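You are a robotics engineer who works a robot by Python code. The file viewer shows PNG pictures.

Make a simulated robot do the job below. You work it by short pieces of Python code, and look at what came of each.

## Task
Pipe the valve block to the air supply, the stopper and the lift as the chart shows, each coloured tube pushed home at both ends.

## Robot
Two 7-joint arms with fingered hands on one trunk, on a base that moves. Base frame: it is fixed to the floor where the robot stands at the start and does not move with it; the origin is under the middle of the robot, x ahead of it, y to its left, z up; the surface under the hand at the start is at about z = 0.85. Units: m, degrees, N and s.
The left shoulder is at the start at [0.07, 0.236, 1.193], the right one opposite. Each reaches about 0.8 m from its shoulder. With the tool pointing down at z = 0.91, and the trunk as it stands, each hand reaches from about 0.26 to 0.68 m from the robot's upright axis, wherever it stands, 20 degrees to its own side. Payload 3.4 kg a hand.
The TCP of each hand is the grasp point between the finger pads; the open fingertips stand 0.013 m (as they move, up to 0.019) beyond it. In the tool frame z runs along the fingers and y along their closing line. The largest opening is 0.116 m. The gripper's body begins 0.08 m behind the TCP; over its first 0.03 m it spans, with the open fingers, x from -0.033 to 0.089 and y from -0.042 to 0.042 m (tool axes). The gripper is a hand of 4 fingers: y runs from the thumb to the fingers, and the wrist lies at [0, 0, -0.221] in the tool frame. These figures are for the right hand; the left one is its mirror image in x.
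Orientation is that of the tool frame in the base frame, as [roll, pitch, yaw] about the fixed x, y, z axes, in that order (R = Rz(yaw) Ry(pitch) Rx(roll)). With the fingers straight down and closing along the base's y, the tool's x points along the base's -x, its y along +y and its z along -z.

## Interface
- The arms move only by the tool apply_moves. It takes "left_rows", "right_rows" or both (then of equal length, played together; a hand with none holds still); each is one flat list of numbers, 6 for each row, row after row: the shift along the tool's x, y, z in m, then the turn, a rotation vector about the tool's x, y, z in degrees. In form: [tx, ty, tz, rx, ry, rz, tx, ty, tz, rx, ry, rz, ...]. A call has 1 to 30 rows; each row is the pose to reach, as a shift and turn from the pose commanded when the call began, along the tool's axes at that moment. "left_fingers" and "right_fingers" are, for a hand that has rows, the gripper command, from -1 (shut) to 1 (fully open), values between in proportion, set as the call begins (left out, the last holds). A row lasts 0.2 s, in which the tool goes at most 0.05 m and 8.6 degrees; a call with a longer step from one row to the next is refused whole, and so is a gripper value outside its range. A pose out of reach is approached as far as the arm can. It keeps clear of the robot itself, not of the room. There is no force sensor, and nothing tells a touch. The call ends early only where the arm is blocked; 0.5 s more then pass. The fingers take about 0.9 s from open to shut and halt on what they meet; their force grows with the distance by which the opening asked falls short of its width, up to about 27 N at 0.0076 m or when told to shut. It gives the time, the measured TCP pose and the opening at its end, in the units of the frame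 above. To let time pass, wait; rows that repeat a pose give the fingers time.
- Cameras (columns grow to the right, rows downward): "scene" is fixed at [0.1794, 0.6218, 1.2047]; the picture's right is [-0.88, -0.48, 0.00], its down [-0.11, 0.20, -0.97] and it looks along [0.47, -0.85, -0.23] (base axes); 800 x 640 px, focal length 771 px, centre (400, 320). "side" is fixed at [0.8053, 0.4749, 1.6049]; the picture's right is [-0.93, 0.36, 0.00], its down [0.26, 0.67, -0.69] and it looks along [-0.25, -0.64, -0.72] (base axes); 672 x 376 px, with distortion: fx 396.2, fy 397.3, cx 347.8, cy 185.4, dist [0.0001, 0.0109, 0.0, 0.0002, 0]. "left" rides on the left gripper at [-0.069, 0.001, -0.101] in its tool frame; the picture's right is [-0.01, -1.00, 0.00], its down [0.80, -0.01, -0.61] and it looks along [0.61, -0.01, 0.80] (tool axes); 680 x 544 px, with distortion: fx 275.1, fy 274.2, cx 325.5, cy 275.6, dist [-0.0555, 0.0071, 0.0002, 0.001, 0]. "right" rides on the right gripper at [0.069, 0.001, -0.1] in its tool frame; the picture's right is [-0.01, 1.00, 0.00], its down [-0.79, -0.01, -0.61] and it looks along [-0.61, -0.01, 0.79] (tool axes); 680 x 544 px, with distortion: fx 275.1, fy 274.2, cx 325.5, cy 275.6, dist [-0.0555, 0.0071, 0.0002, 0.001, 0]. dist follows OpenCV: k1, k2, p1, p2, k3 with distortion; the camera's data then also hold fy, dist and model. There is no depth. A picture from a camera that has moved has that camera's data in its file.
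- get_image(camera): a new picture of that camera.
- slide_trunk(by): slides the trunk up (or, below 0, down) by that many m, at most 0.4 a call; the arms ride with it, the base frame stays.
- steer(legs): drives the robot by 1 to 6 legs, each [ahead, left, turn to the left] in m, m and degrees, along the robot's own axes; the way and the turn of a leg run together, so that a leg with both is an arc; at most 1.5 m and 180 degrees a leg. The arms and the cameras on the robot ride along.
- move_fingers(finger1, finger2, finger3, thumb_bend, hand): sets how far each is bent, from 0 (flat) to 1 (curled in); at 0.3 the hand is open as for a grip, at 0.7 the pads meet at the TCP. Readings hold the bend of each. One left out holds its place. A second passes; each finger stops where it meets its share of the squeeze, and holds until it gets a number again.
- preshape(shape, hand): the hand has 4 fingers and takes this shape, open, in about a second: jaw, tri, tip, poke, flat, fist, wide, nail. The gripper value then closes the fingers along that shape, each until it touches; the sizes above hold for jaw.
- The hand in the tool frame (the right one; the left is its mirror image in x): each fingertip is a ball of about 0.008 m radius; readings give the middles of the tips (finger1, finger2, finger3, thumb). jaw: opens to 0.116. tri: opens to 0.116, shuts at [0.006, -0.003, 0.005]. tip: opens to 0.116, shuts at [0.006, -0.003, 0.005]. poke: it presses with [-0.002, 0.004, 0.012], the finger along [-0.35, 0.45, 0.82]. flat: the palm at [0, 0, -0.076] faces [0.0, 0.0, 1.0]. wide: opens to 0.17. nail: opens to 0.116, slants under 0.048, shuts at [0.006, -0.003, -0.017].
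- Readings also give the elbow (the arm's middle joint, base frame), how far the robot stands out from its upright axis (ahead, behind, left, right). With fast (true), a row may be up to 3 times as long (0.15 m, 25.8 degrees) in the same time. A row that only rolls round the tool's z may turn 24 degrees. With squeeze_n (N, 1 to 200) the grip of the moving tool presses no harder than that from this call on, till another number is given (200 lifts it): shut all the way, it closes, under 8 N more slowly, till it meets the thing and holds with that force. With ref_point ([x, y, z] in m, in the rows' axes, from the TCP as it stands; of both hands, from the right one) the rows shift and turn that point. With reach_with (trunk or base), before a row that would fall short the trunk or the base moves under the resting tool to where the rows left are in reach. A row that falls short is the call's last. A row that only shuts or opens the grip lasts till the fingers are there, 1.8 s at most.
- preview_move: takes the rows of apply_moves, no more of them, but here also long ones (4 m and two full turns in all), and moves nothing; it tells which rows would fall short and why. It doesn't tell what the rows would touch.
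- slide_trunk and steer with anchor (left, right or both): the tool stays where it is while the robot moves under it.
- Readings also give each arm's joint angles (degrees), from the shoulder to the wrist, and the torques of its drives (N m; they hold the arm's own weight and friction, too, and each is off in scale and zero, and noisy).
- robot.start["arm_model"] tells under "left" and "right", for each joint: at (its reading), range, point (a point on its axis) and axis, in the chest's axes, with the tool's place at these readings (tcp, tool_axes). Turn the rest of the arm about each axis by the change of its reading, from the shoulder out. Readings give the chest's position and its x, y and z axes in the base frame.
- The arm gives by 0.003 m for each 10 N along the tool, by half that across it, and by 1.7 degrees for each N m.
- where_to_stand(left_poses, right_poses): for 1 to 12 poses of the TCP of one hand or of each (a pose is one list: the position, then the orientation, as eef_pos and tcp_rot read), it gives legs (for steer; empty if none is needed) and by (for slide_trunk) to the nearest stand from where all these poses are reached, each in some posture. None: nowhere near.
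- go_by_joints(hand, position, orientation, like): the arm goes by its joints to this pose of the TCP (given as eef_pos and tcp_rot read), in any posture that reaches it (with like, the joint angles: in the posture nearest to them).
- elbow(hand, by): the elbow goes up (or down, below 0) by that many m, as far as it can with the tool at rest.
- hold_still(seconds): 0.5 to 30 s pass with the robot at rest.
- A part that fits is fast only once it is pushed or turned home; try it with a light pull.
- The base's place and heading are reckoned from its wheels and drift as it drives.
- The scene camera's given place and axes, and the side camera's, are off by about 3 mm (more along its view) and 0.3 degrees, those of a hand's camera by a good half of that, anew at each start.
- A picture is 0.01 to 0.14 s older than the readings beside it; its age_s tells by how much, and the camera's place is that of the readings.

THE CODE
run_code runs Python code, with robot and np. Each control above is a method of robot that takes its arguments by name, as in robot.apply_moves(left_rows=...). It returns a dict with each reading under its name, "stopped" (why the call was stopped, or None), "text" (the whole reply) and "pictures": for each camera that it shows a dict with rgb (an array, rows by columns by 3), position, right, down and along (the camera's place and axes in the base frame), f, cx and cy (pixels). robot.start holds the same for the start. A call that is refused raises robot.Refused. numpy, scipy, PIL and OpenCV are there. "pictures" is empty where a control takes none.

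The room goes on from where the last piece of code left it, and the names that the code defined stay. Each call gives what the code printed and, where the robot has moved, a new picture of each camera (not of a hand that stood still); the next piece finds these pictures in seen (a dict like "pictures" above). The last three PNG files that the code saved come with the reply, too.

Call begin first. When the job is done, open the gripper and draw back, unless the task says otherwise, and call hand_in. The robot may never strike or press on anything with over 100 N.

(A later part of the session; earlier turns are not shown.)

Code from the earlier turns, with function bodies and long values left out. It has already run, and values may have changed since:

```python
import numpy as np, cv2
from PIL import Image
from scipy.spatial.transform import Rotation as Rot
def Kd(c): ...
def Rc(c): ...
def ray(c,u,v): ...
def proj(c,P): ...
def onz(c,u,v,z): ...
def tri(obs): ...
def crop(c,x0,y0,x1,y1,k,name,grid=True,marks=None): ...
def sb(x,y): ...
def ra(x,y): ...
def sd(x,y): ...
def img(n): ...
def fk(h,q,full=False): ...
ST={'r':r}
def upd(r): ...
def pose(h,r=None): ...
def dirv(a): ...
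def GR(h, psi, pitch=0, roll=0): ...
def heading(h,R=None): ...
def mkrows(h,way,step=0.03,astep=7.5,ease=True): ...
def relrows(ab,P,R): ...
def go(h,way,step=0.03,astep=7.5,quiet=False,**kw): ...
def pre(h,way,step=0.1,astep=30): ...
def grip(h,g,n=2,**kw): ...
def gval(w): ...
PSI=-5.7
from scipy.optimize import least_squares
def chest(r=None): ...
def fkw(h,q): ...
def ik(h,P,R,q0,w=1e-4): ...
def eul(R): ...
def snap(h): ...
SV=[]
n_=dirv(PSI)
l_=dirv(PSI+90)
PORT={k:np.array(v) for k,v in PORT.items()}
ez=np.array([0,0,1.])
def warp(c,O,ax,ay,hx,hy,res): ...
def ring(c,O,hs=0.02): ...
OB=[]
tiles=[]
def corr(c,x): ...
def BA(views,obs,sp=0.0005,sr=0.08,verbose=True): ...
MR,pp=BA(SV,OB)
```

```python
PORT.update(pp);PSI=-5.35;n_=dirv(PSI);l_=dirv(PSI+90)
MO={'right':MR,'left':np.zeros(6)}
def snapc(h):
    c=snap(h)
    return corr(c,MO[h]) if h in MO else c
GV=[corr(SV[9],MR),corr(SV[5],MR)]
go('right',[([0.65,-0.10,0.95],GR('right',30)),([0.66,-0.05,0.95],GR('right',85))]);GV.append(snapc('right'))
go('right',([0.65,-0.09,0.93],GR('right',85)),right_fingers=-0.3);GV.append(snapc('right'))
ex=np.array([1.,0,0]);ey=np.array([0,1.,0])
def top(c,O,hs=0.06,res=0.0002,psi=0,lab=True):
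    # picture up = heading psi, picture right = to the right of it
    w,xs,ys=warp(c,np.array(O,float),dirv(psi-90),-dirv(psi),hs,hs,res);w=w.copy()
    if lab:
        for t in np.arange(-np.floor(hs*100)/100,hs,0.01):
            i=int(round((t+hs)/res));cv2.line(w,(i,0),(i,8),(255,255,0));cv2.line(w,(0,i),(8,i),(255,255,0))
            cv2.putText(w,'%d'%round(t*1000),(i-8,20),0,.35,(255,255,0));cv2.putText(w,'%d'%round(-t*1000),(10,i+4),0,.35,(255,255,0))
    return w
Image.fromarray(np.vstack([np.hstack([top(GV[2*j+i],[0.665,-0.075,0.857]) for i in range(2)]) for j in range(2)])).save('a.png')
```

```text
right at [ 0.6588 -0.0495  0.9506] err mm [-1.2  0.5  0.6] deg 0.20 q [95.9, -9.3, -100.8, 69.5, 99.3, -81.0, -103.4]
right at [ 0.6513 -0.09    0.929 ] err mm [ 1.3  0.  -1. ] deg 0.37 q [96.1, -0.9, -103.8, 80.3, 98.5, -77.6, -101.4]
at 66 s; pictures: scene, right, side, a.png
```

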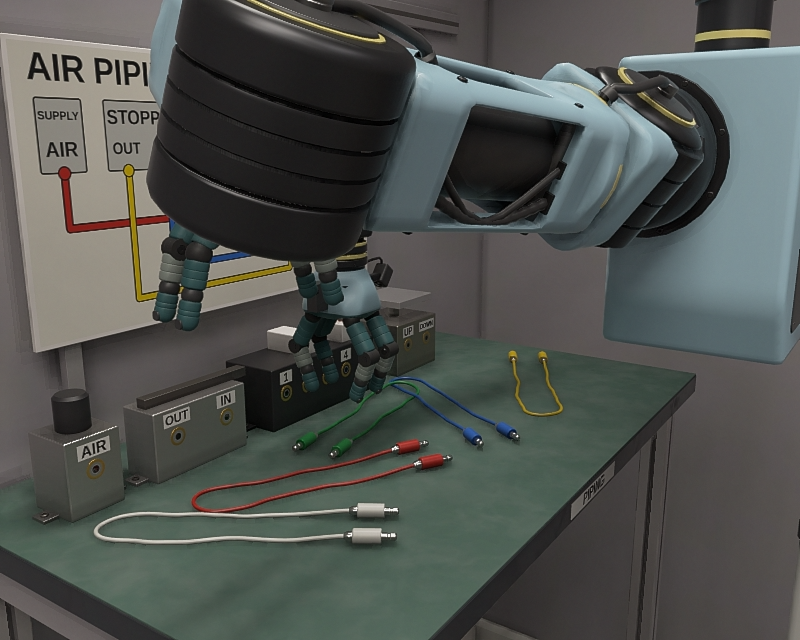

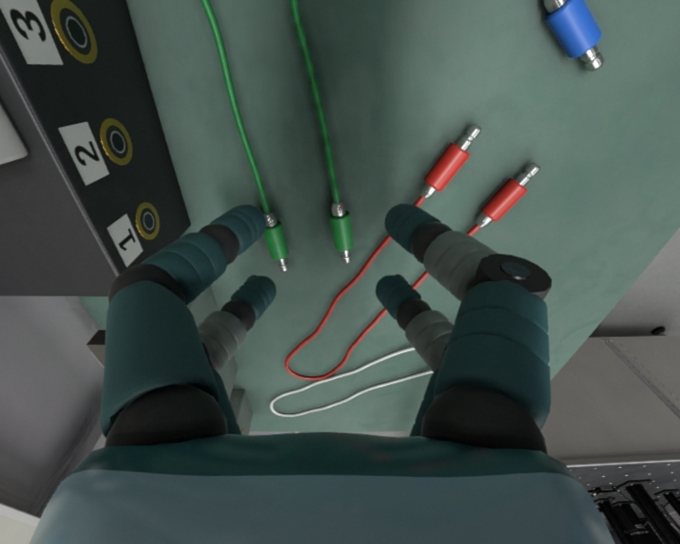

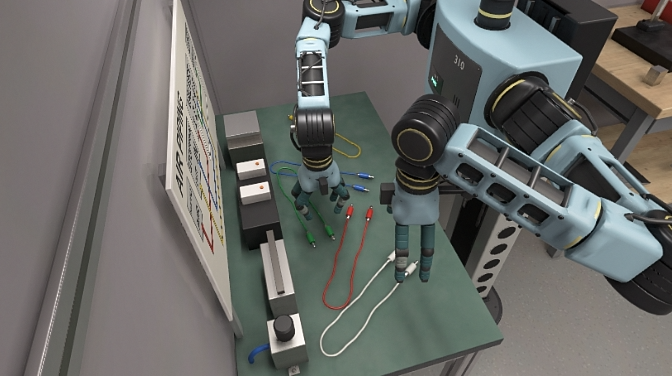

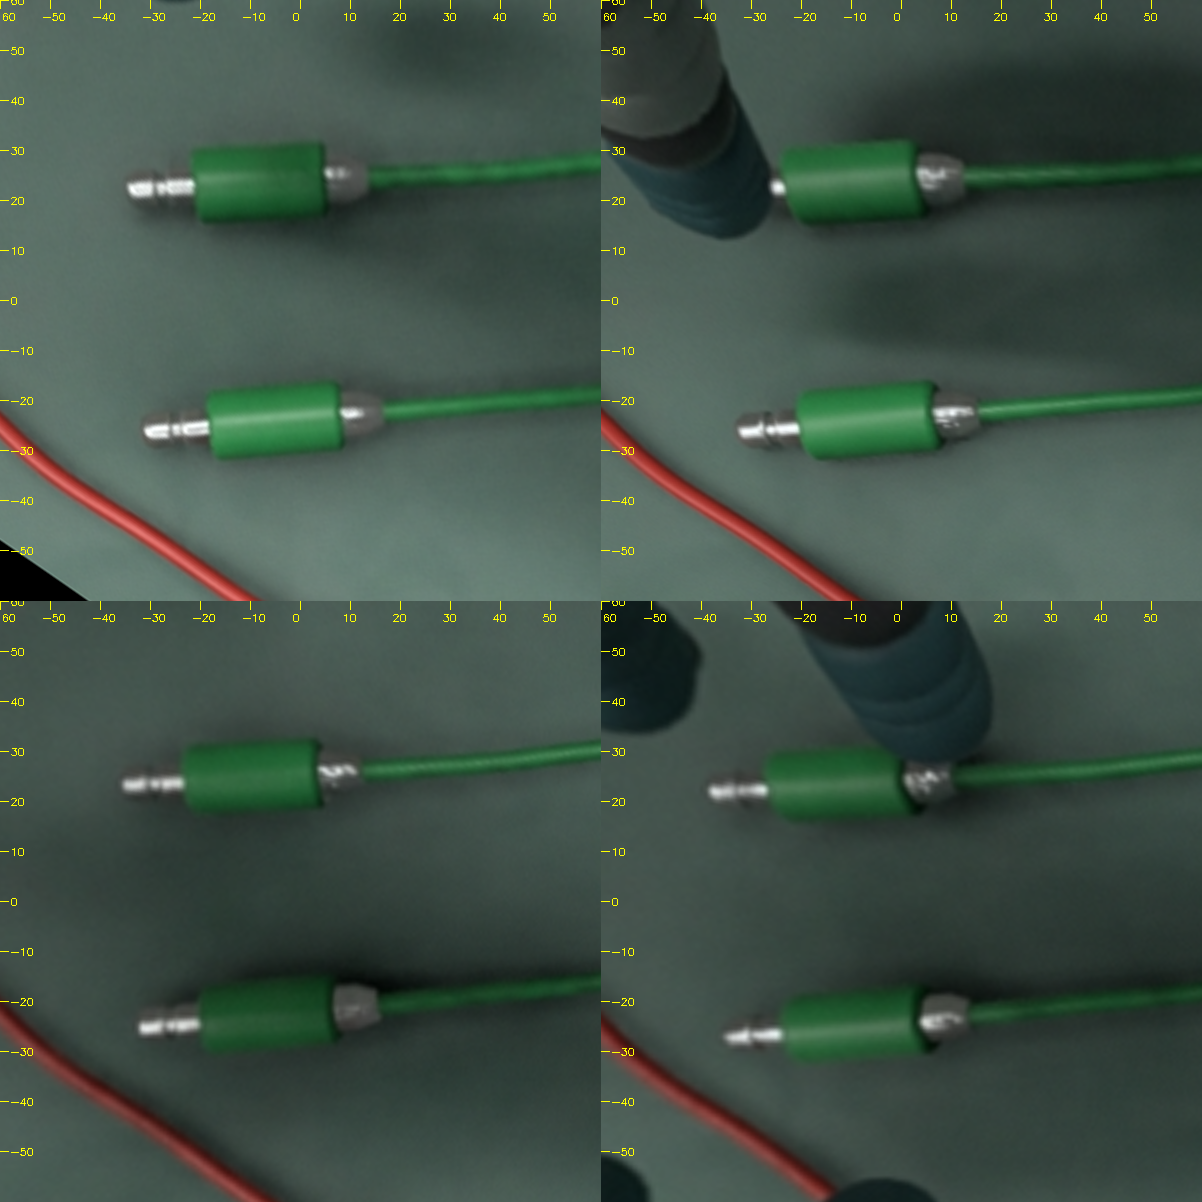

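```python
def score(rgb,col):
    f=rgb.astype(np.float32)+4;R,G,B=f[...,0],f[...,1],f[...,2];S=R+G+B
    if col=='green': return (G-(R+B)/2)/S,0.19
    if col=='red': return (R-(G+B)/2)/S,0.16
    if col=='blue': return (B-(R+G)/2)/S,0.15
    if col=='yellow': return ((R+G)/2-B)/S,0.17
    if col=='white': return R/255,None
def axis(psi,pit):
    return dirv(psi)*np.cos(np.radians(pit))+ez*np.sin(np.radians(pit))
def circ(C,a,r,n=48):
    u=np.cross(a,ez);u/=np.linalg.norm(u);v=np.cross(u,a);t=np.linspace(0,2*np.pi,n,endpoint=False)
    return C+r*(np.cos(t)[:,None]*u+np.sin(t)[:,None]*v)
def cylpts(C,a,r,L): return np.vstack([circ(C+a*L/2,a,r),circ(C-a*L/2,a,r)])
UPS=4
def blob(c,col,C,a,r,L,thr=None):
    uv=proj(c,cylpts(C,a,r,L));x0,y0=np.maximum(uv.min(0)-25,0).astype(int);x1,y1=(uv.max(0)+25).astype(int)
    sub=cv2.resize(np.ascontiguousarray(c['rgb'][y0:y1,x0:x1]),None,fx=UPS,fy=UPS,interpolation=cv2.INTER_CUBIC)
    sc_,t=score(sub,col)
    if t is None: t=(np.percentile(sc_,97)*0.4+np.percentile(sc_,30)*0.6)
    if thr: t=thr
    m=(sc_>t).astype(np.uint8)
    rp=r*c['f']/np.linalg.norm(C-c['position'])*UPS
    k=cv2.getStructuringElement(cv2.MORPH_ELLIPSE,(int(rp*.5)|1,)*2);m=cv2.morphologyEx(m,cv2.MORPH_CLOSE,k)
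    k=cv2.getStructuringElement(cv2.MORPH_ELLIPSE,(int(rp*1.25)|1,)*2);mo=cv2.morphologyEx(m,cv2.MORPH_OPEN,k)
    k=cv2.getStructuringElement(cv2.MORPH_ELLIPSE,(int(rp*.35)|1,)*2);mo=cv2.dilate(mo,k)&m
    cs,_=cv2.findContours(mo,cv2.RETR_EXTERNAL,cv2.CHAIN_APPROX_NONE)
    if not cs: return None
    cs=[(q[:,0]+.5)/UPS-.5+[x0,y0] for q in cs];ctr=uv.mean(0)
    return min(cs,key=lambda q:np.linalg.norm(q.mean(0)-ctr))
TH=np.linspace(0,2*np.pi,72,endpoint=False);DD=np.array([np.cos(TH),np.sin(TH)])
def fitcyl(views,col,C,psi,r,L,pit=0,free='xyzh',thr=None,show='a.png',k=6):
    x0=np.r_[C,psi,pit,r,L];names='xyzhprL';idx=[names.index(a) for a in free];scl=np.array([1e-3]*3+[1,1,1e-3,1e-3])
    for it in range(2):
        bl=[blob(c,col,x0[:3],axis(x0[3],x0[4]),x0[5],x0[6],thr) for c in views]
        def f(y):
            x=x0.copy();x[idx]=y;pts=cylpts(x[:3],axis(x[3],x[4]),x[5],x[6])
            return np.concatenate([(proj(c,pts)@DD).max(0)-(b@DD).max(0) for c,b in zip(views,bl) if b is not None])
        o=least_squares(f,x0[idx],x_scale=scl[idx],loss='soft_l1',f_scale=0.7,diff_step=1e-5);x0[idx]=o.x
    print('fit C',x0[:3],'head %.1f pitch %.1f r %.2f L %.1f rms %.2f'%(x0[3],x0[4],x0[5]*1e3,x0[6]*1e3,np.sqrt(np.mean(o.fun**2))))
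    if show:
        T=[]
        for c,b in zip(views,bl):
            uv=proj(c,cylpts(x0[:3],axis(x0[3],x0[4]),x0[5],x0[6]));m=uv.mean(0).astype(int)-45;m=np.maximum(m,0)
            t=np.zeros((90*k,90*k,3),np.uint8);q=crop(c,m[0],m[1],m[0]+90,m[1]+90,k,None,False);t[:q.shape[0],:q.shape[1]]=q
            cv2.polylines(t,[cv2.convexHull(((uv-m+.5)*k).astype(np.int32))],True,(255,0,255),1)
            if b is not None: cv2.polylines(t,[((b-m+.5)*k).astype(np.int32)],True,(0,255,255),1)
            T.append(t)
        Image.fromarray(np.hstack(T)).save(show)
    return x0
g2=fitcyl(GV,'green',np.array([0.641,-0.07,0.857]),93,0.007,0.026,free='xyzhrL')
g1=fitcyl(GV[:3],'green',np.array([0.689,-0.067,0.857]),93,0.007,0.026,free='xyzhrL',show='b.png')
print(0.7511-g1[:3]@dirv(-5.7))
```

```text
fit C [ 0.6439 -0.075   0.8788] head 95.7 pitch 0.0 r 5.70 L 20.5 rms 0.33
fit C [ 0.6889 -0.0687  0.8573] head 95.2 pitch 0.0 r 6.29 L 20.0 rms 2.65
0.058805852557421545
at 66 s; pictures: b.png
```

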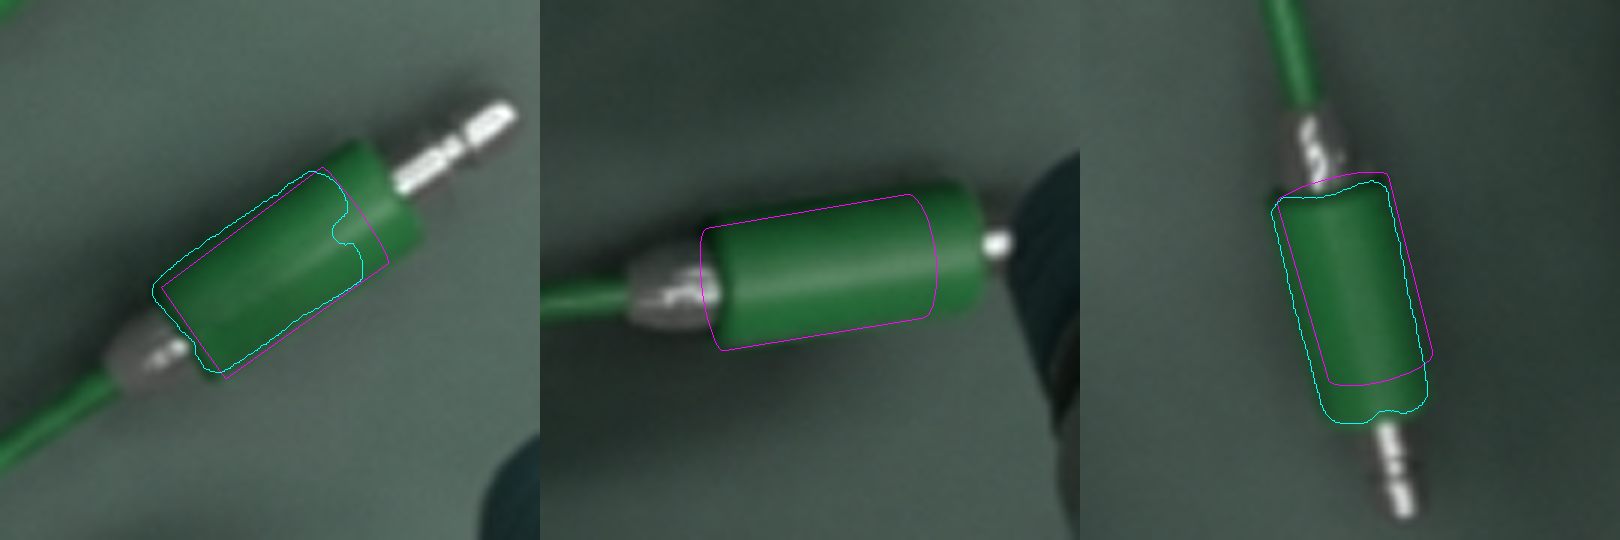

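```python
_sc=score
def score(rgb,col):
    a,t=_sc(rgb,col)
    return (a,0.125) if col=='green' else (a,t)
g2=fitcyl(GV,'green',np.array([0.641,-0.07,0.857]),93,0.007,0.026,free='xyzhrL',k=4)
g1=fitcyl(GV[:3],'green',np.array([0.689,-0.067,0.857]),93,0.007,0.026,free='xyzhrL',show='b.png',k=4)
print(0.7511-g1[:3]@dirv(-5.7))
```

```text
fit C [ 0.6407 -0.0698  0.8596] head 94.4 pitch 0.0 r 6.62 L 24.1 rms 1.80
fit C [ 0.6896 -0.0658  0.8551] head 93.2 pitch 0.0 r 6.83 L 24.8 rms 1.01
0.058364238955952
at 66 s; pictures: a.png, b.png
```

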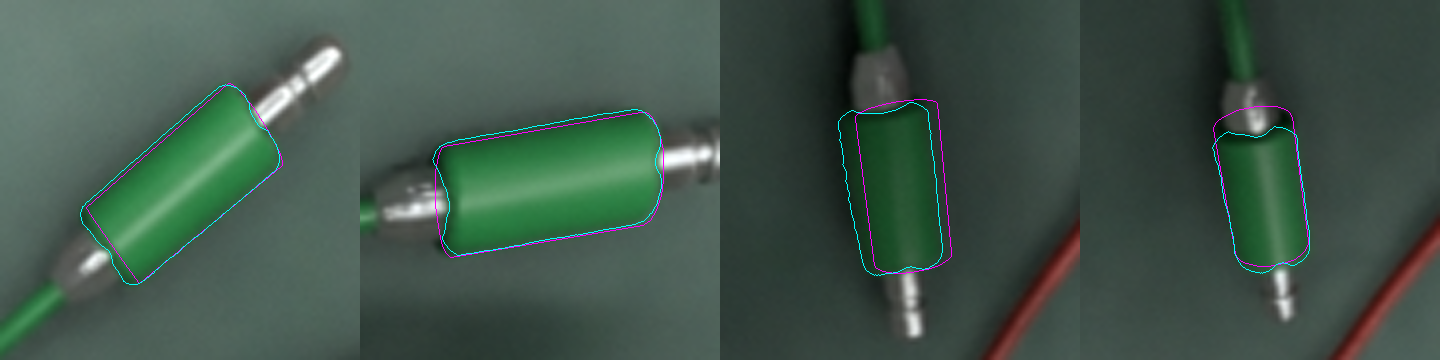

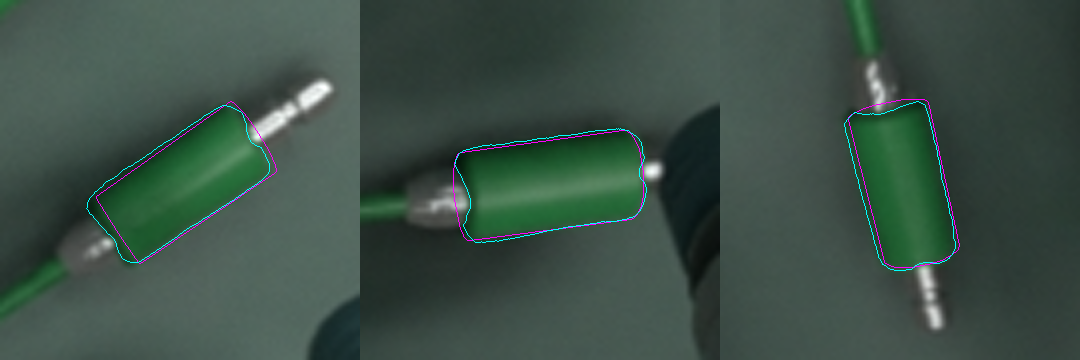

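```python
def snapc(h,wait=True):
    if wait: upd(robot.hold_still(seconds=0.5))
    c=snap(h)
    return corr(c,MO[h]) if h in MO else c
def vispts(c,C,a,r,L):
    pts=circ(C,a,r,96);nrm=(pts-C)/r
    vis=((c['position']-pts)*nrm).sum(1)>-0.002
    return np.vstack([pts[vis]+a*L/2,pts[vis]-a*L/2])
def fitcyl(views,col,C,psi,r,L,pit=0,free='xyzh',thr=None,show='a.png',k=4):
    x0=np.r_[C,psi,pit,r,L];names='xyzhprL';idx=[names.index(a) for a in free];scl=np.array([1e-3]*3+[1,1,1e-3,1e-3])
    for it in range(3):
        bl=[blob(c,col,x0[:3],axis(x0[3],x0[4]),x0[5],x0[6],thr) for c in views]
        def f(y):
            x=x0.copy();x[idx]=y*scl[idx]
            return np.concatenate([(proj(c,vispts(c,x[:3],axis(x[3],x[4]),x[5],x[6]))@DD).max(0)-(b@DD).max(0) for c,b in zip(views,bl) if b is not None])
        def jac(y):
            return np.array([(f(y+.3*e)-f(y-.3*e))/.6 for e in np.eye(len(y))]).T
        o=least_squares(f,x0[idx]/scl[idx],jac,loss='soft_l1',f_scale=0.7,max_nfev=25);x0[idx]=o.x*scl[idx]
    print('fit C',x0[:3],'head %.1f pitch %.1f r %.2f L %.1f rms %.2f'%(x0[3],x0[4],x0[5]*1e3,x0[6]*1e3,np.sqrt(np.mean(o.fun**2))))
    if show:
        T=[]
        for c,b in zip(views,bl):
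            uv=proj(c,vispts(c,x0[:3],axis(x0[3],x0[4]),x0[5],x0[6]));m=uv.mean(0).astype(int)-60;m=np.maximum(m,0)
            t=np.zeros((120*k,120*k,3),np.uint8);q=crop(c,m[0],m[1],m[0]+120,m[1]+120,k,None,False);t[:q.shape[0],:q.shape[1]]=q
            cv2.polylines(t,[cv2.convexHull(((uv-m+.5)*k).astype(np.int32))],True,(255,0,255),1)
            if b is not None: cv2.polylines(t,[((b-m+.5)*k).astype(np.int32)],True,(0,255,255),1)
            T.append(t)
        Image.fromarray(np.hstack(T)).save(show)
    return x0
def front(h): return np.array([-0.019 if h=='right' else 0.019,0,0.005])
def tcp_for(h,pinch,R): return np.array(pinch)-R@front(h)
Rg=GR('right',90,0,4)
print('tool z',Rg[:,2])
pin=g1[:3]-dirv(93)*0.003;pin[2]=0.858
go('right',(tcp_for('right',pin+[0,0.03,0.095],Rg),Rg),right_fingers=gval(0.022));V=[snapc('right')]
go('right',(tcp_for('right',pin+[0,0.0,0.09],Rg),Rg));V.append(snapc('right'))
g1=fitcyl(V+GV[:2],'green',g1[:3],93,0.007,0.026,free='xyzhrL')
print(ST['r']['right_fingertips'],ST['r']['right_gripper_width'])
```

```text
tool z [-0.0698  0.     -0.9976]
right at [ 0.6895 -0.0579  0.9593] err mm [-0.621  -0.1534  1.3122] deg 0.41 q [94.4, -13.0, -99.3, 54.6, 103.1, -85.9, -119.1]
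right at [ 0.69   -0.0877  0.953 ] err mm [-0.121   0.0466  0.0122] deg 0.17 q [94.1, -5.9, -99.4, 63.0, 101.7, -84.8, -118.4]
fit C [ 0.6876 -0.0669  0.8588] head 93.1 pitch 0.0 r 6.59 L 24.7 rms 0.92
[[0.0187, 0.0186, 0.0053], [-0.0191, 0.0187, 0.0052], [-0.019, -0.0195, 0.0048], [0.0184, -0.0196, 0.0053]] 0.0214
at 70 s; pictures: scene, right, side, a.png
```

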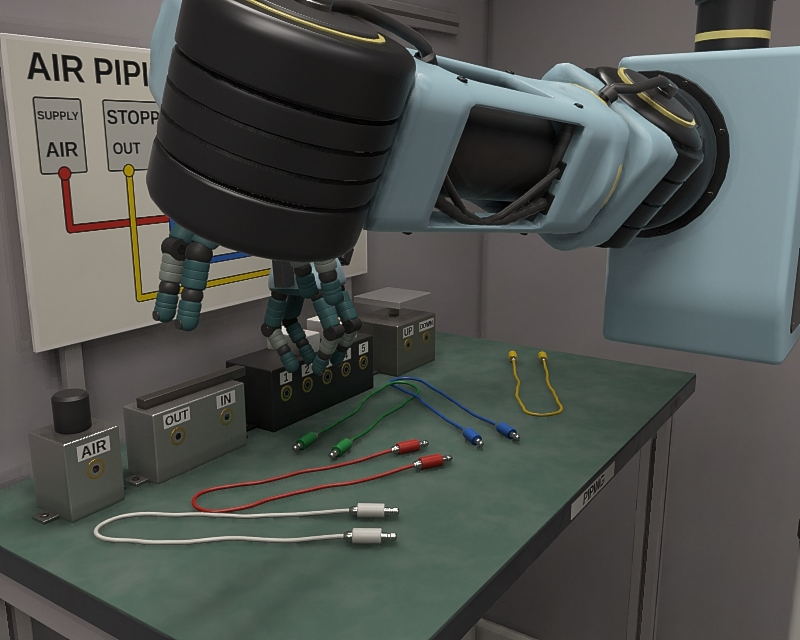

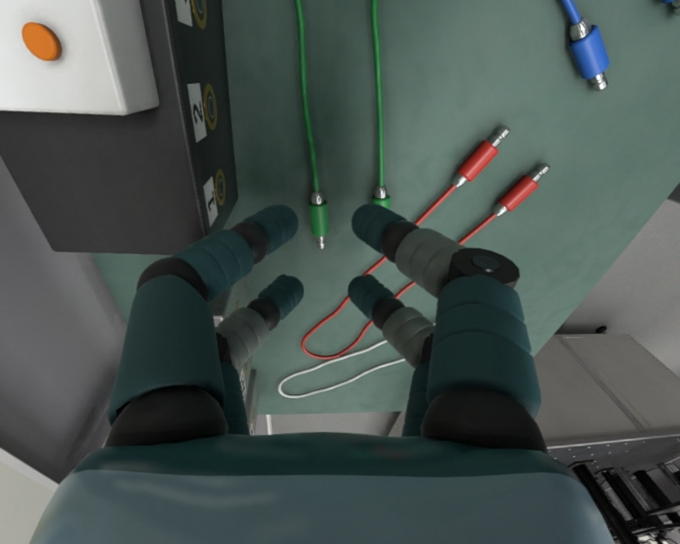

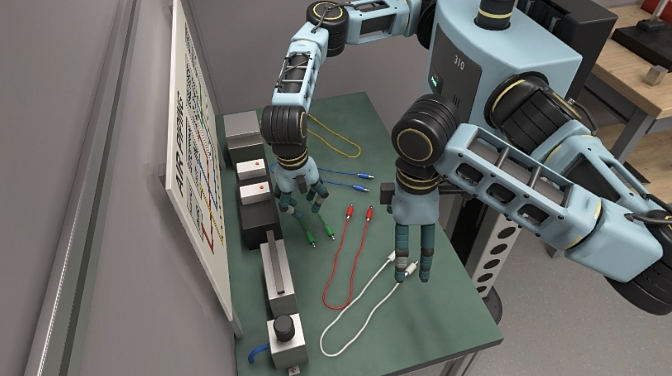

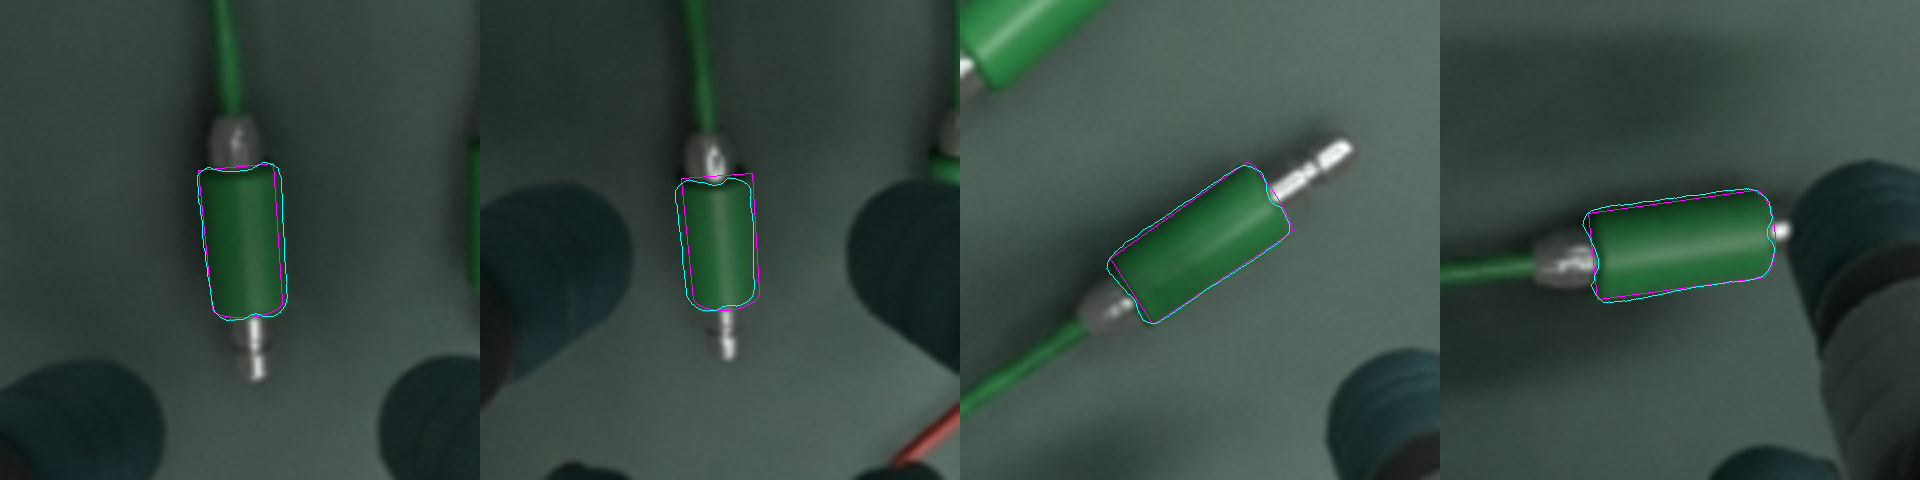

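```python
Rg=GR('right',91,0,-4)
pin=g1[:3]-dirv(93)*0.003;pin[2]=0.858
go('right',(tcp_for('right',pin+[0,0.0,0.09],Rg),Rg))
go('right',(tcp_for('right',pin+[0,0.0,0.025],Rg),Rg),step=0.015);c=snapc('right')
x=fitcyl([c],'green',np.r_[g1[:2],0.8575],93,0.0068,0.0255,free='xyh')
```

```text
right at [ 0.6877 -0.0879  0.9529] err mm [ 0.009   1.0164 -0.0878] deg 0.14 q [97.5, -2.3, -102.2, 74.5, 96.8, -78.5, -111.2]
right at [ 0.6875 -0.0905  0.8871] err mm [-0.191  -1.5836 -0.8878] deg 0.33 q [92.7, -3.8, -108.0, 72.8, 94.1, -71.7, -110.9]
fit C [ 0.6879 -0.0649  0.8575] head 92.1 pitch 0.0 r 6.80 L 25.5 rms 1.77
at 73 s; pictures: scene, right, side, a.png
```

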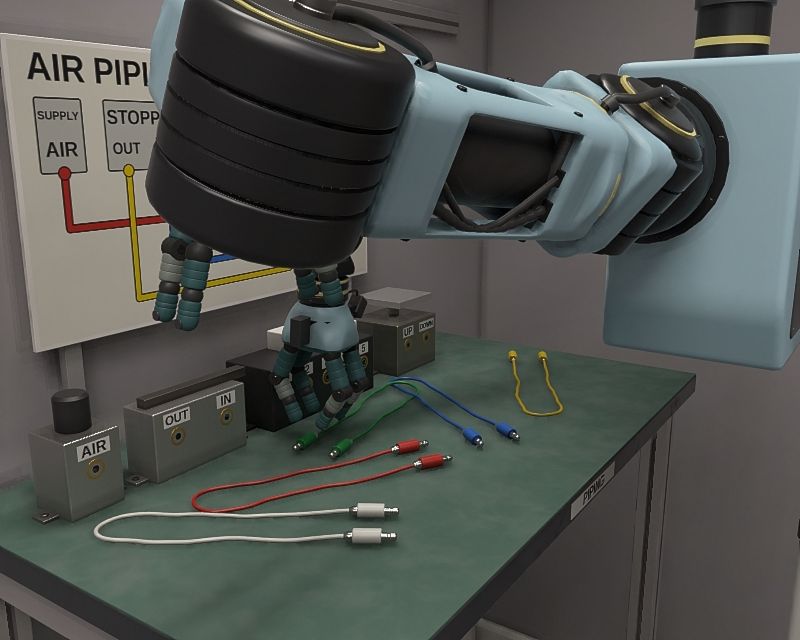

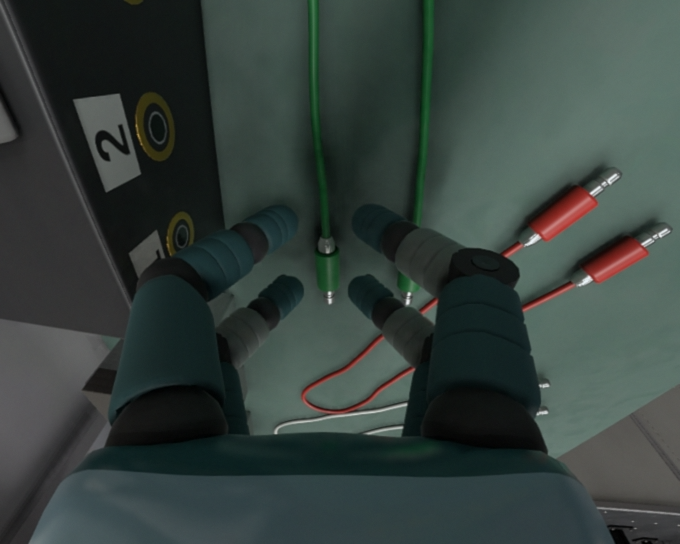

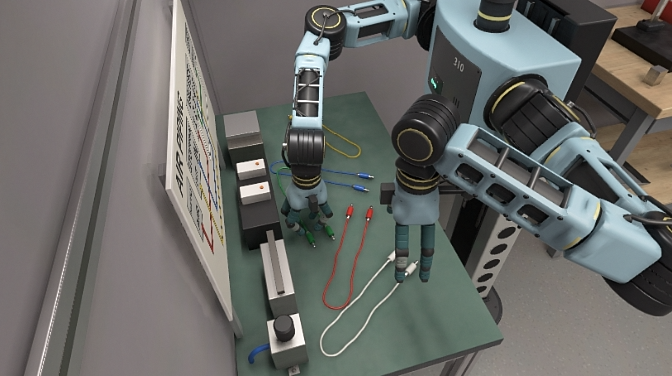

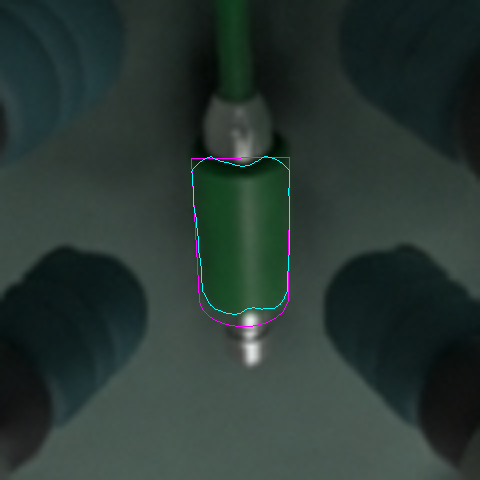

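```python
def rel(h,d,n=1,rot=None,ref=None,**kw):
    # shift by d (base axes) from the commanded pose, optional turn (base-axes rotvec, deg) about ref (tool coords)
    R=pose(h)[1];dt=R.T@np.array(d,float);rv=np.zeros(3) if rot is None else R.T@np.array(rot,float)
    rows=[]
    for i in range(1,n+1): rows+=[float(a) for a in np.r_[dt*i/n,rv*i/n]]
    if ref is not None: kw['ref_point']=[float(a) for a in ref]
    return upd(robot.apply_moves(**{h+'_rows':rows},**kw))
pin=np.array([0.688,-0.0665,0.858])-dirv(93)*0.003
go('right',(tcp_for('right',pin+[0,0.0,0.005],Rg),Rg),step=0.007)
for i in range(5):
    r=rel('right',[0,0,-0.0015]);r=upd(robot.hold_still(seconds=0.5));P,R=pose('right')
    print(P,(P+np.array(r['right_fingertips'])@R.T)[:,2],r['right_joint torques'])
```

```text
right at [ 0.689  -0.0882  0.8673] err mm [ 0.8601  0.2991 -0.6878] deg 0.51 q [90.1, -5.2, -108.8, 69.8, 93.1, -71.0, -111.5]
[ 0.6888 -0.0883  0.8673] [0.8608 0.8609 0.8637 0.8633] [11.58, -0.47, 5.72, -0.97, -0.07, 0.07, 0.04]
[ 0.6893 -0.0868  0.866 ] [0.8595 0.8596 0.8624 0.862 ] [11.27, -0.8, 5.46, -0.8, -0.04, 0.12, 0.04]
[ 0.6889 -0.0871  0.8656] [0.8604 0.8613 0.862  0.8616] [10.0, 0.86, 4.46, -0.8, -0.16, -0.1, -0.04]
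[ 0.6892 -0.087   0.8657] [0.8595 0.8591 0.8621 0.8617] [9.58, -0.46, 4.5, -0.52, -0.01, 0.2, 0.04]
[ 0.6878 -0.0876  0.8652] [0.8587 0.8585 0.8617 0.8613] [7.9, -0.47, 2.36, -0.84, -0.1, -0.09, 0.08]
at 80 s; pictures: scene, right, side
```

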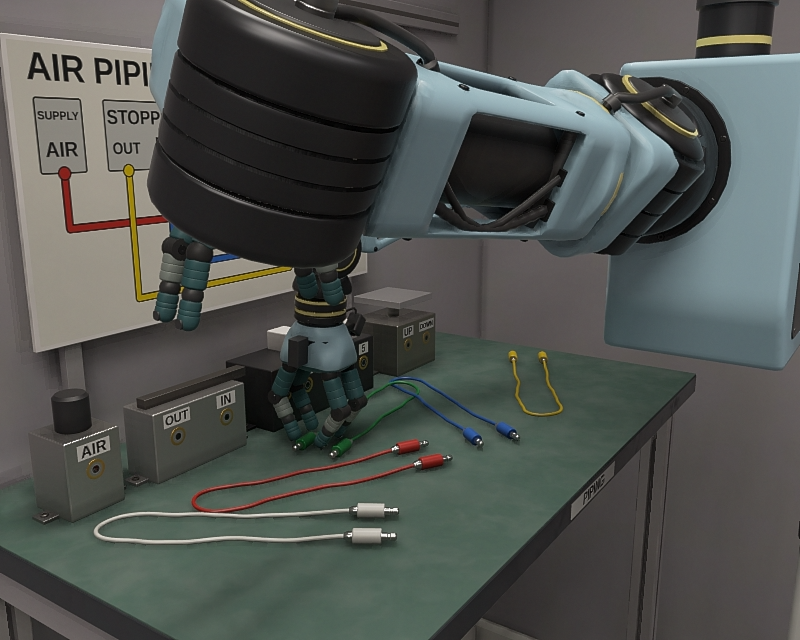

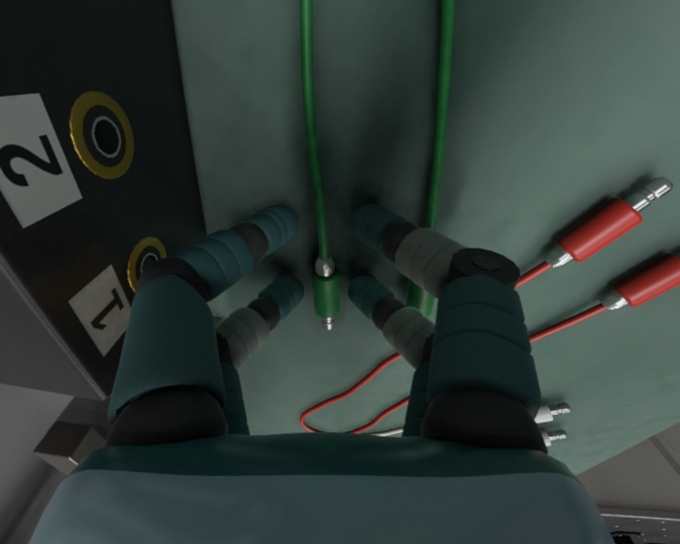

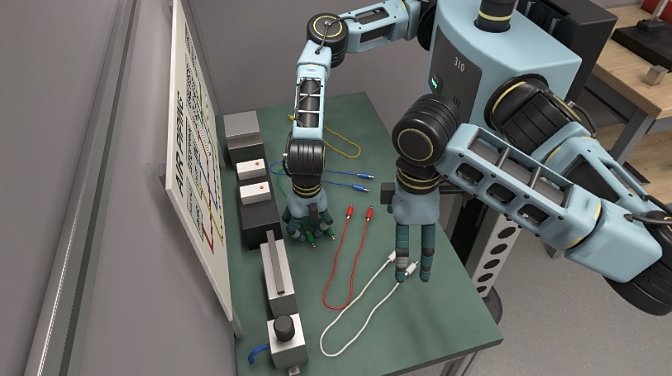

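```python
rel('right',[0,0,0.0035],n=2,rot=dirv(91)*2.5)
print(pose('right')[0],ST['r']['right_joint torques'])
r=grip('right',-1,n=1,squeeze_n=10)
r=grip('right',-1,n=2,squeeze_n=200)
print(r['right_fingertips'],r['right_gripper_width'],pose('right')[0],r['right_joint torques'])
c0=snapc('right')
rel('right',[-0.004,0,0.02],n=3)
c1=snapc('right');print(ST['r']['right_fingertips'])
Image.fromarray(np.hstack([crop(c,260,170,390,360,6,None) for c in (c0,c1)])).save('a.png')
crop(img('scene'),260,370,380,470,8,'b.png');
```

```text
[ 0.6877 -0.0875  0.8651] [10.57, -0.04, 5.06, -0.42, 0.06, -0.03, 0.01]
[[0.019, 0.007, 0.0065], [-0.0193, 0.0119, 0.0041], [-0.0183, -0.0113, 0.0033], [0.0185, -0.002, 0.0042]] 0.0 [ 0.6881 -0.0874  0.8656] [9.96, 0.45, 4.41, -0.87, -0.23, 0.12, 0.04]
[[0.019, 0.007, 0.0065], [-0.0193, 0.0038, 0.0017], [-0.0188, -0.0052, 0.0025], [0.0185, -0.002, 0.0042]]
at 86 s; pictures: scene, right, side, a.png, b.png
```

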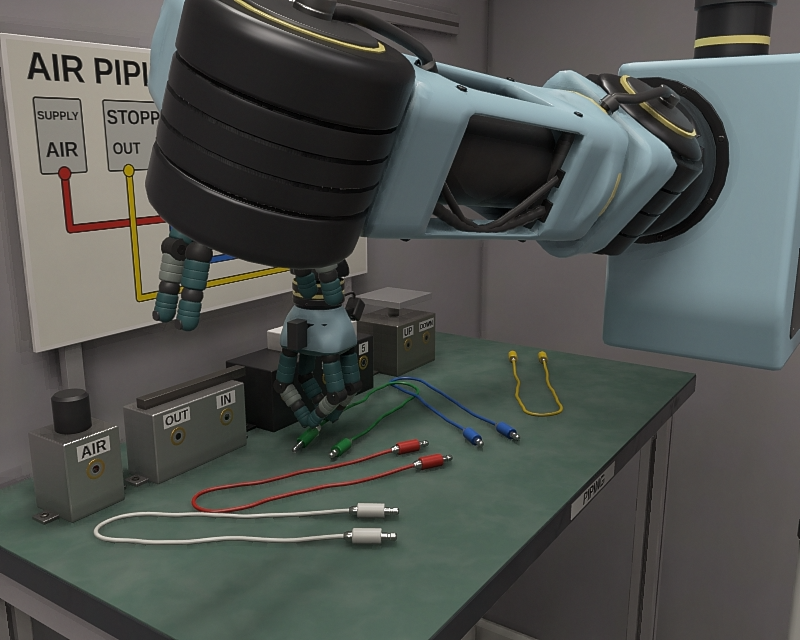

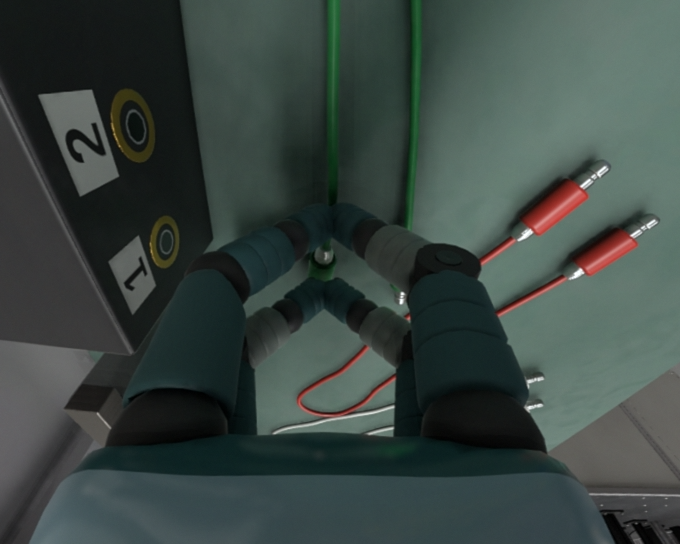

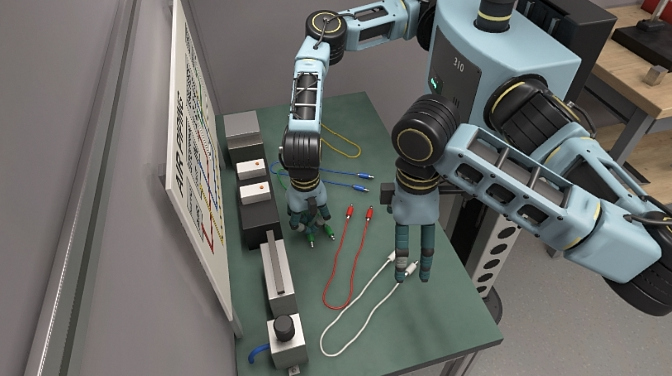

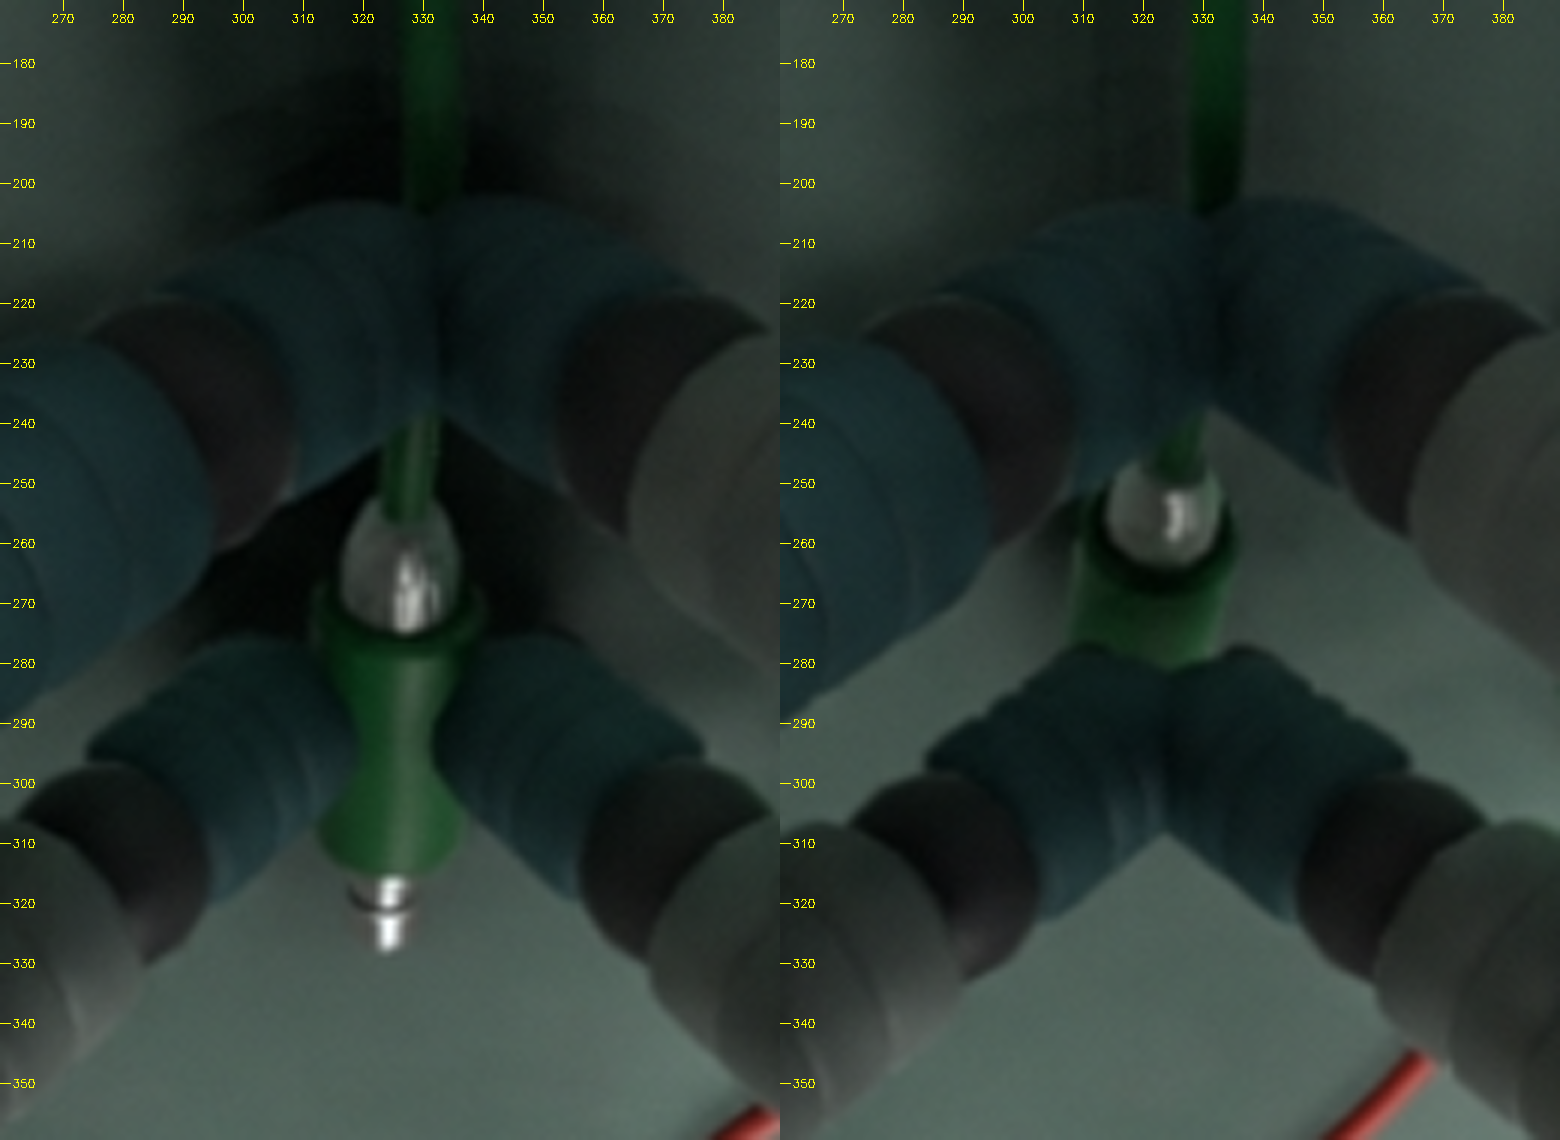

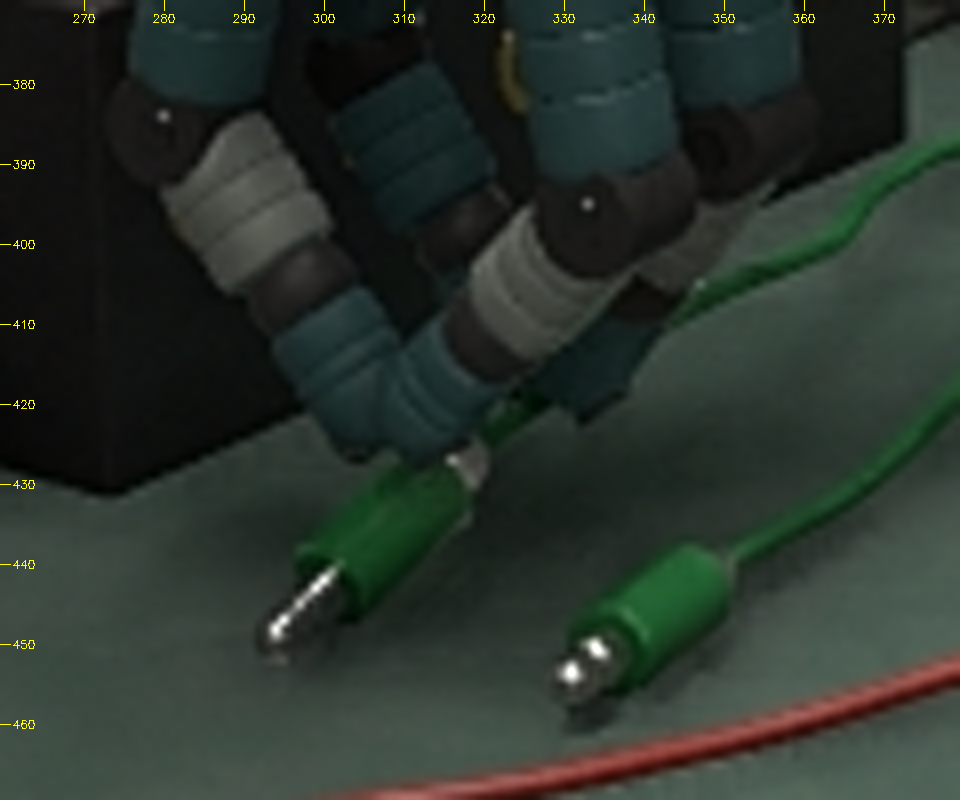

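```python
go('right',[([0.67,-0.10,0.93],GR('right',80)),([0.66,-0.18,0.95],GR('right',20))],step=0.015,astep=6)
a=img('scene');b=img('side')
go('right',[([0.645,-0.28,0.95],GR('right',-20)),([0.615,-0.375,0.925],GR('right',-25))],step=0.015,astep=6)
Image.fromarray(np.hstack([crop(a,260,300,560,500,3,None),crop(b,220,80,420,280,3,None)])).save('a.png')
```

```text
right at [ 0.6606 -0.1783  0.951 ] err mm [0.6 1.7 1. ] deg 0.37 q [103.4, 15.2, -107.0, 93.0, 102.3, -76.6, -41.7]
right at [ 0.6153 -0.3755  0.9252] err mm [ 0.3 -0.5  0.2] deg 0.33 q [108.7, 53.7, -119.0, 116.7, 93.9, -72.7, -11.5]
at 93 s; pictures: scene, right, side, a.png
```

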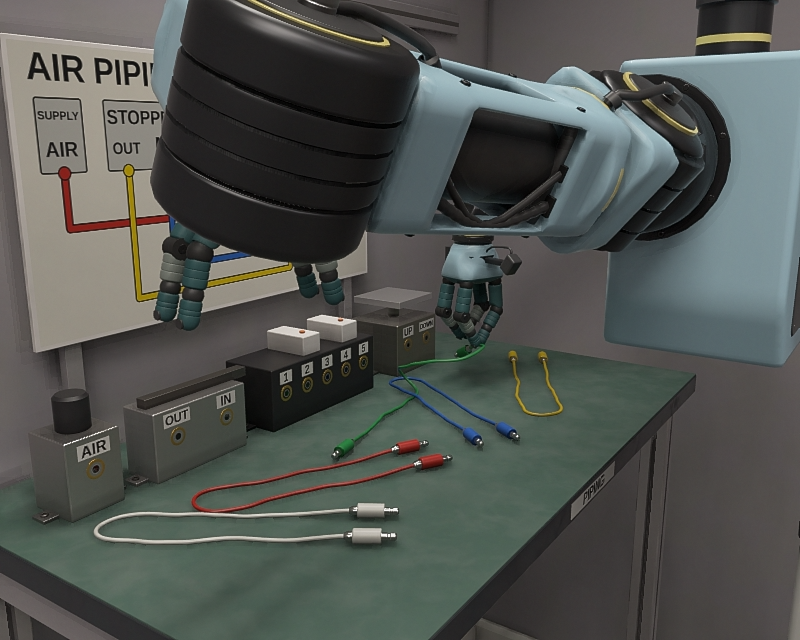

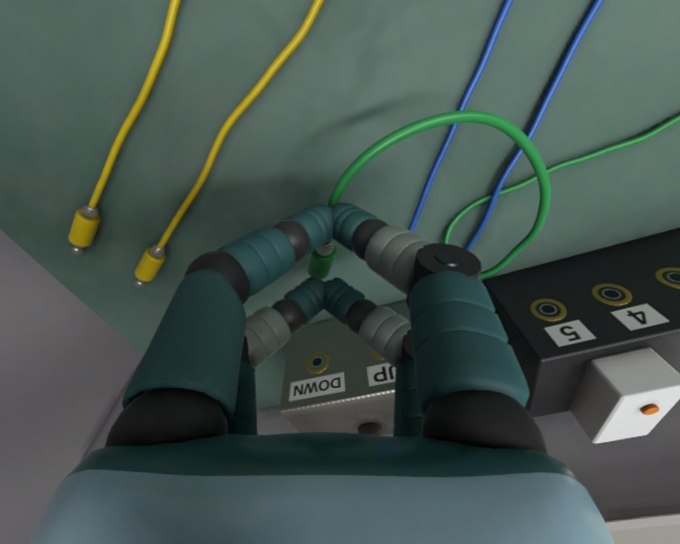

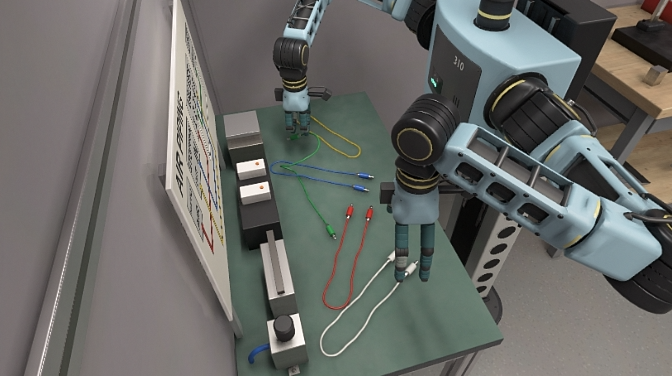

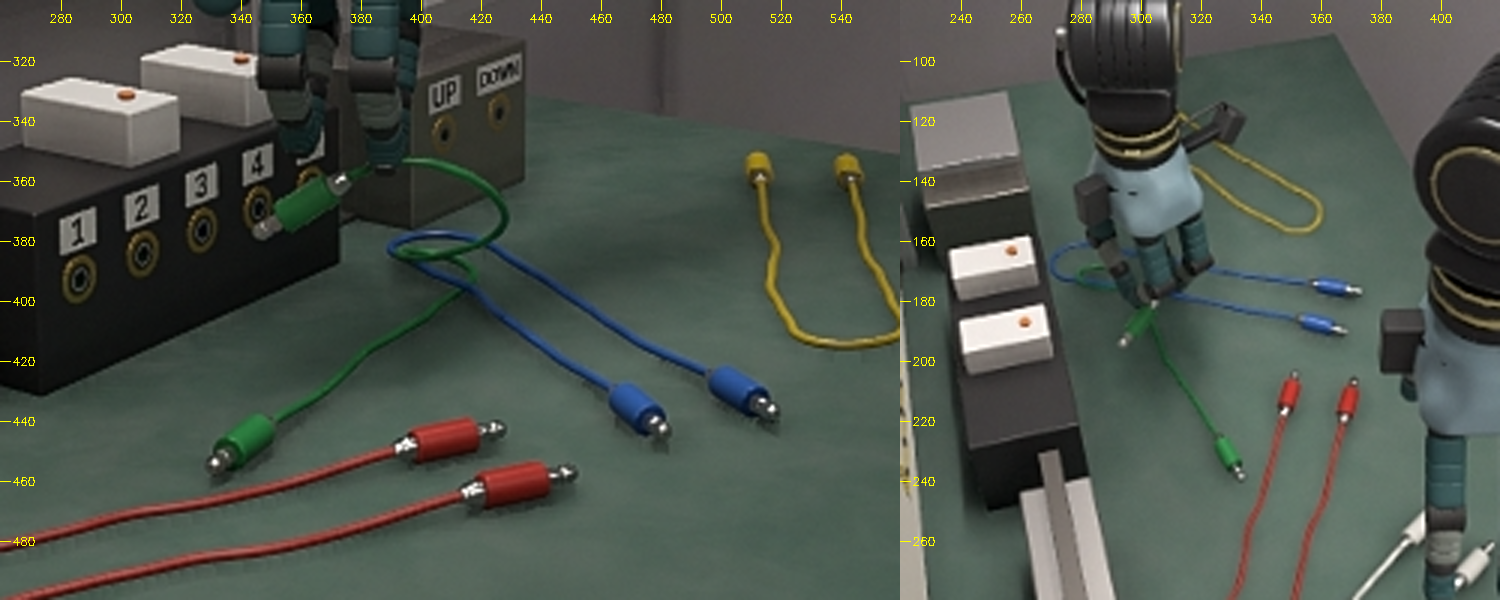

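```python
r=upd(robot.move_fingers(finger2=0.6,finger3=0.6,hand='right'));print(r['right_fingertips'],r['right_bend'])
a=img('scene')
go('right',[([0.612,-0.38,0.89],GR('right',-25)),([0.605,-0.377,0.866],GR('right',-25))],step=0.008)
c0=snapc('right')
r=grip('right',gval(0.026),n=3)
c1=snapc('right')
rel('right',[0,0,0.04],n=3)
c2=snapc('right')
Image.fromarray(np.hstack([crop(c,260,170,390,360,4,None) for c in (c0,c1,c2)])).save('a.png')
```

```text
[[0.019, 0.007, 0.0065], [-0.0195, 0.0209, 0.0046], [-0.0186, -0.022, 0.0045], [0.0184, -0.0017, 0.0047]] [0.7, 0.61, 0.61, 0.7]
right at [ 0.603  -0.3786  0.8665] err mm [-2.  -1.6  0.5] deg 0.41 q [104.5, 52.8, -124.6, 117.0, 87.2, -65.3, -8.5]
at 100 s; pictures: scene, right, side, a.png
```

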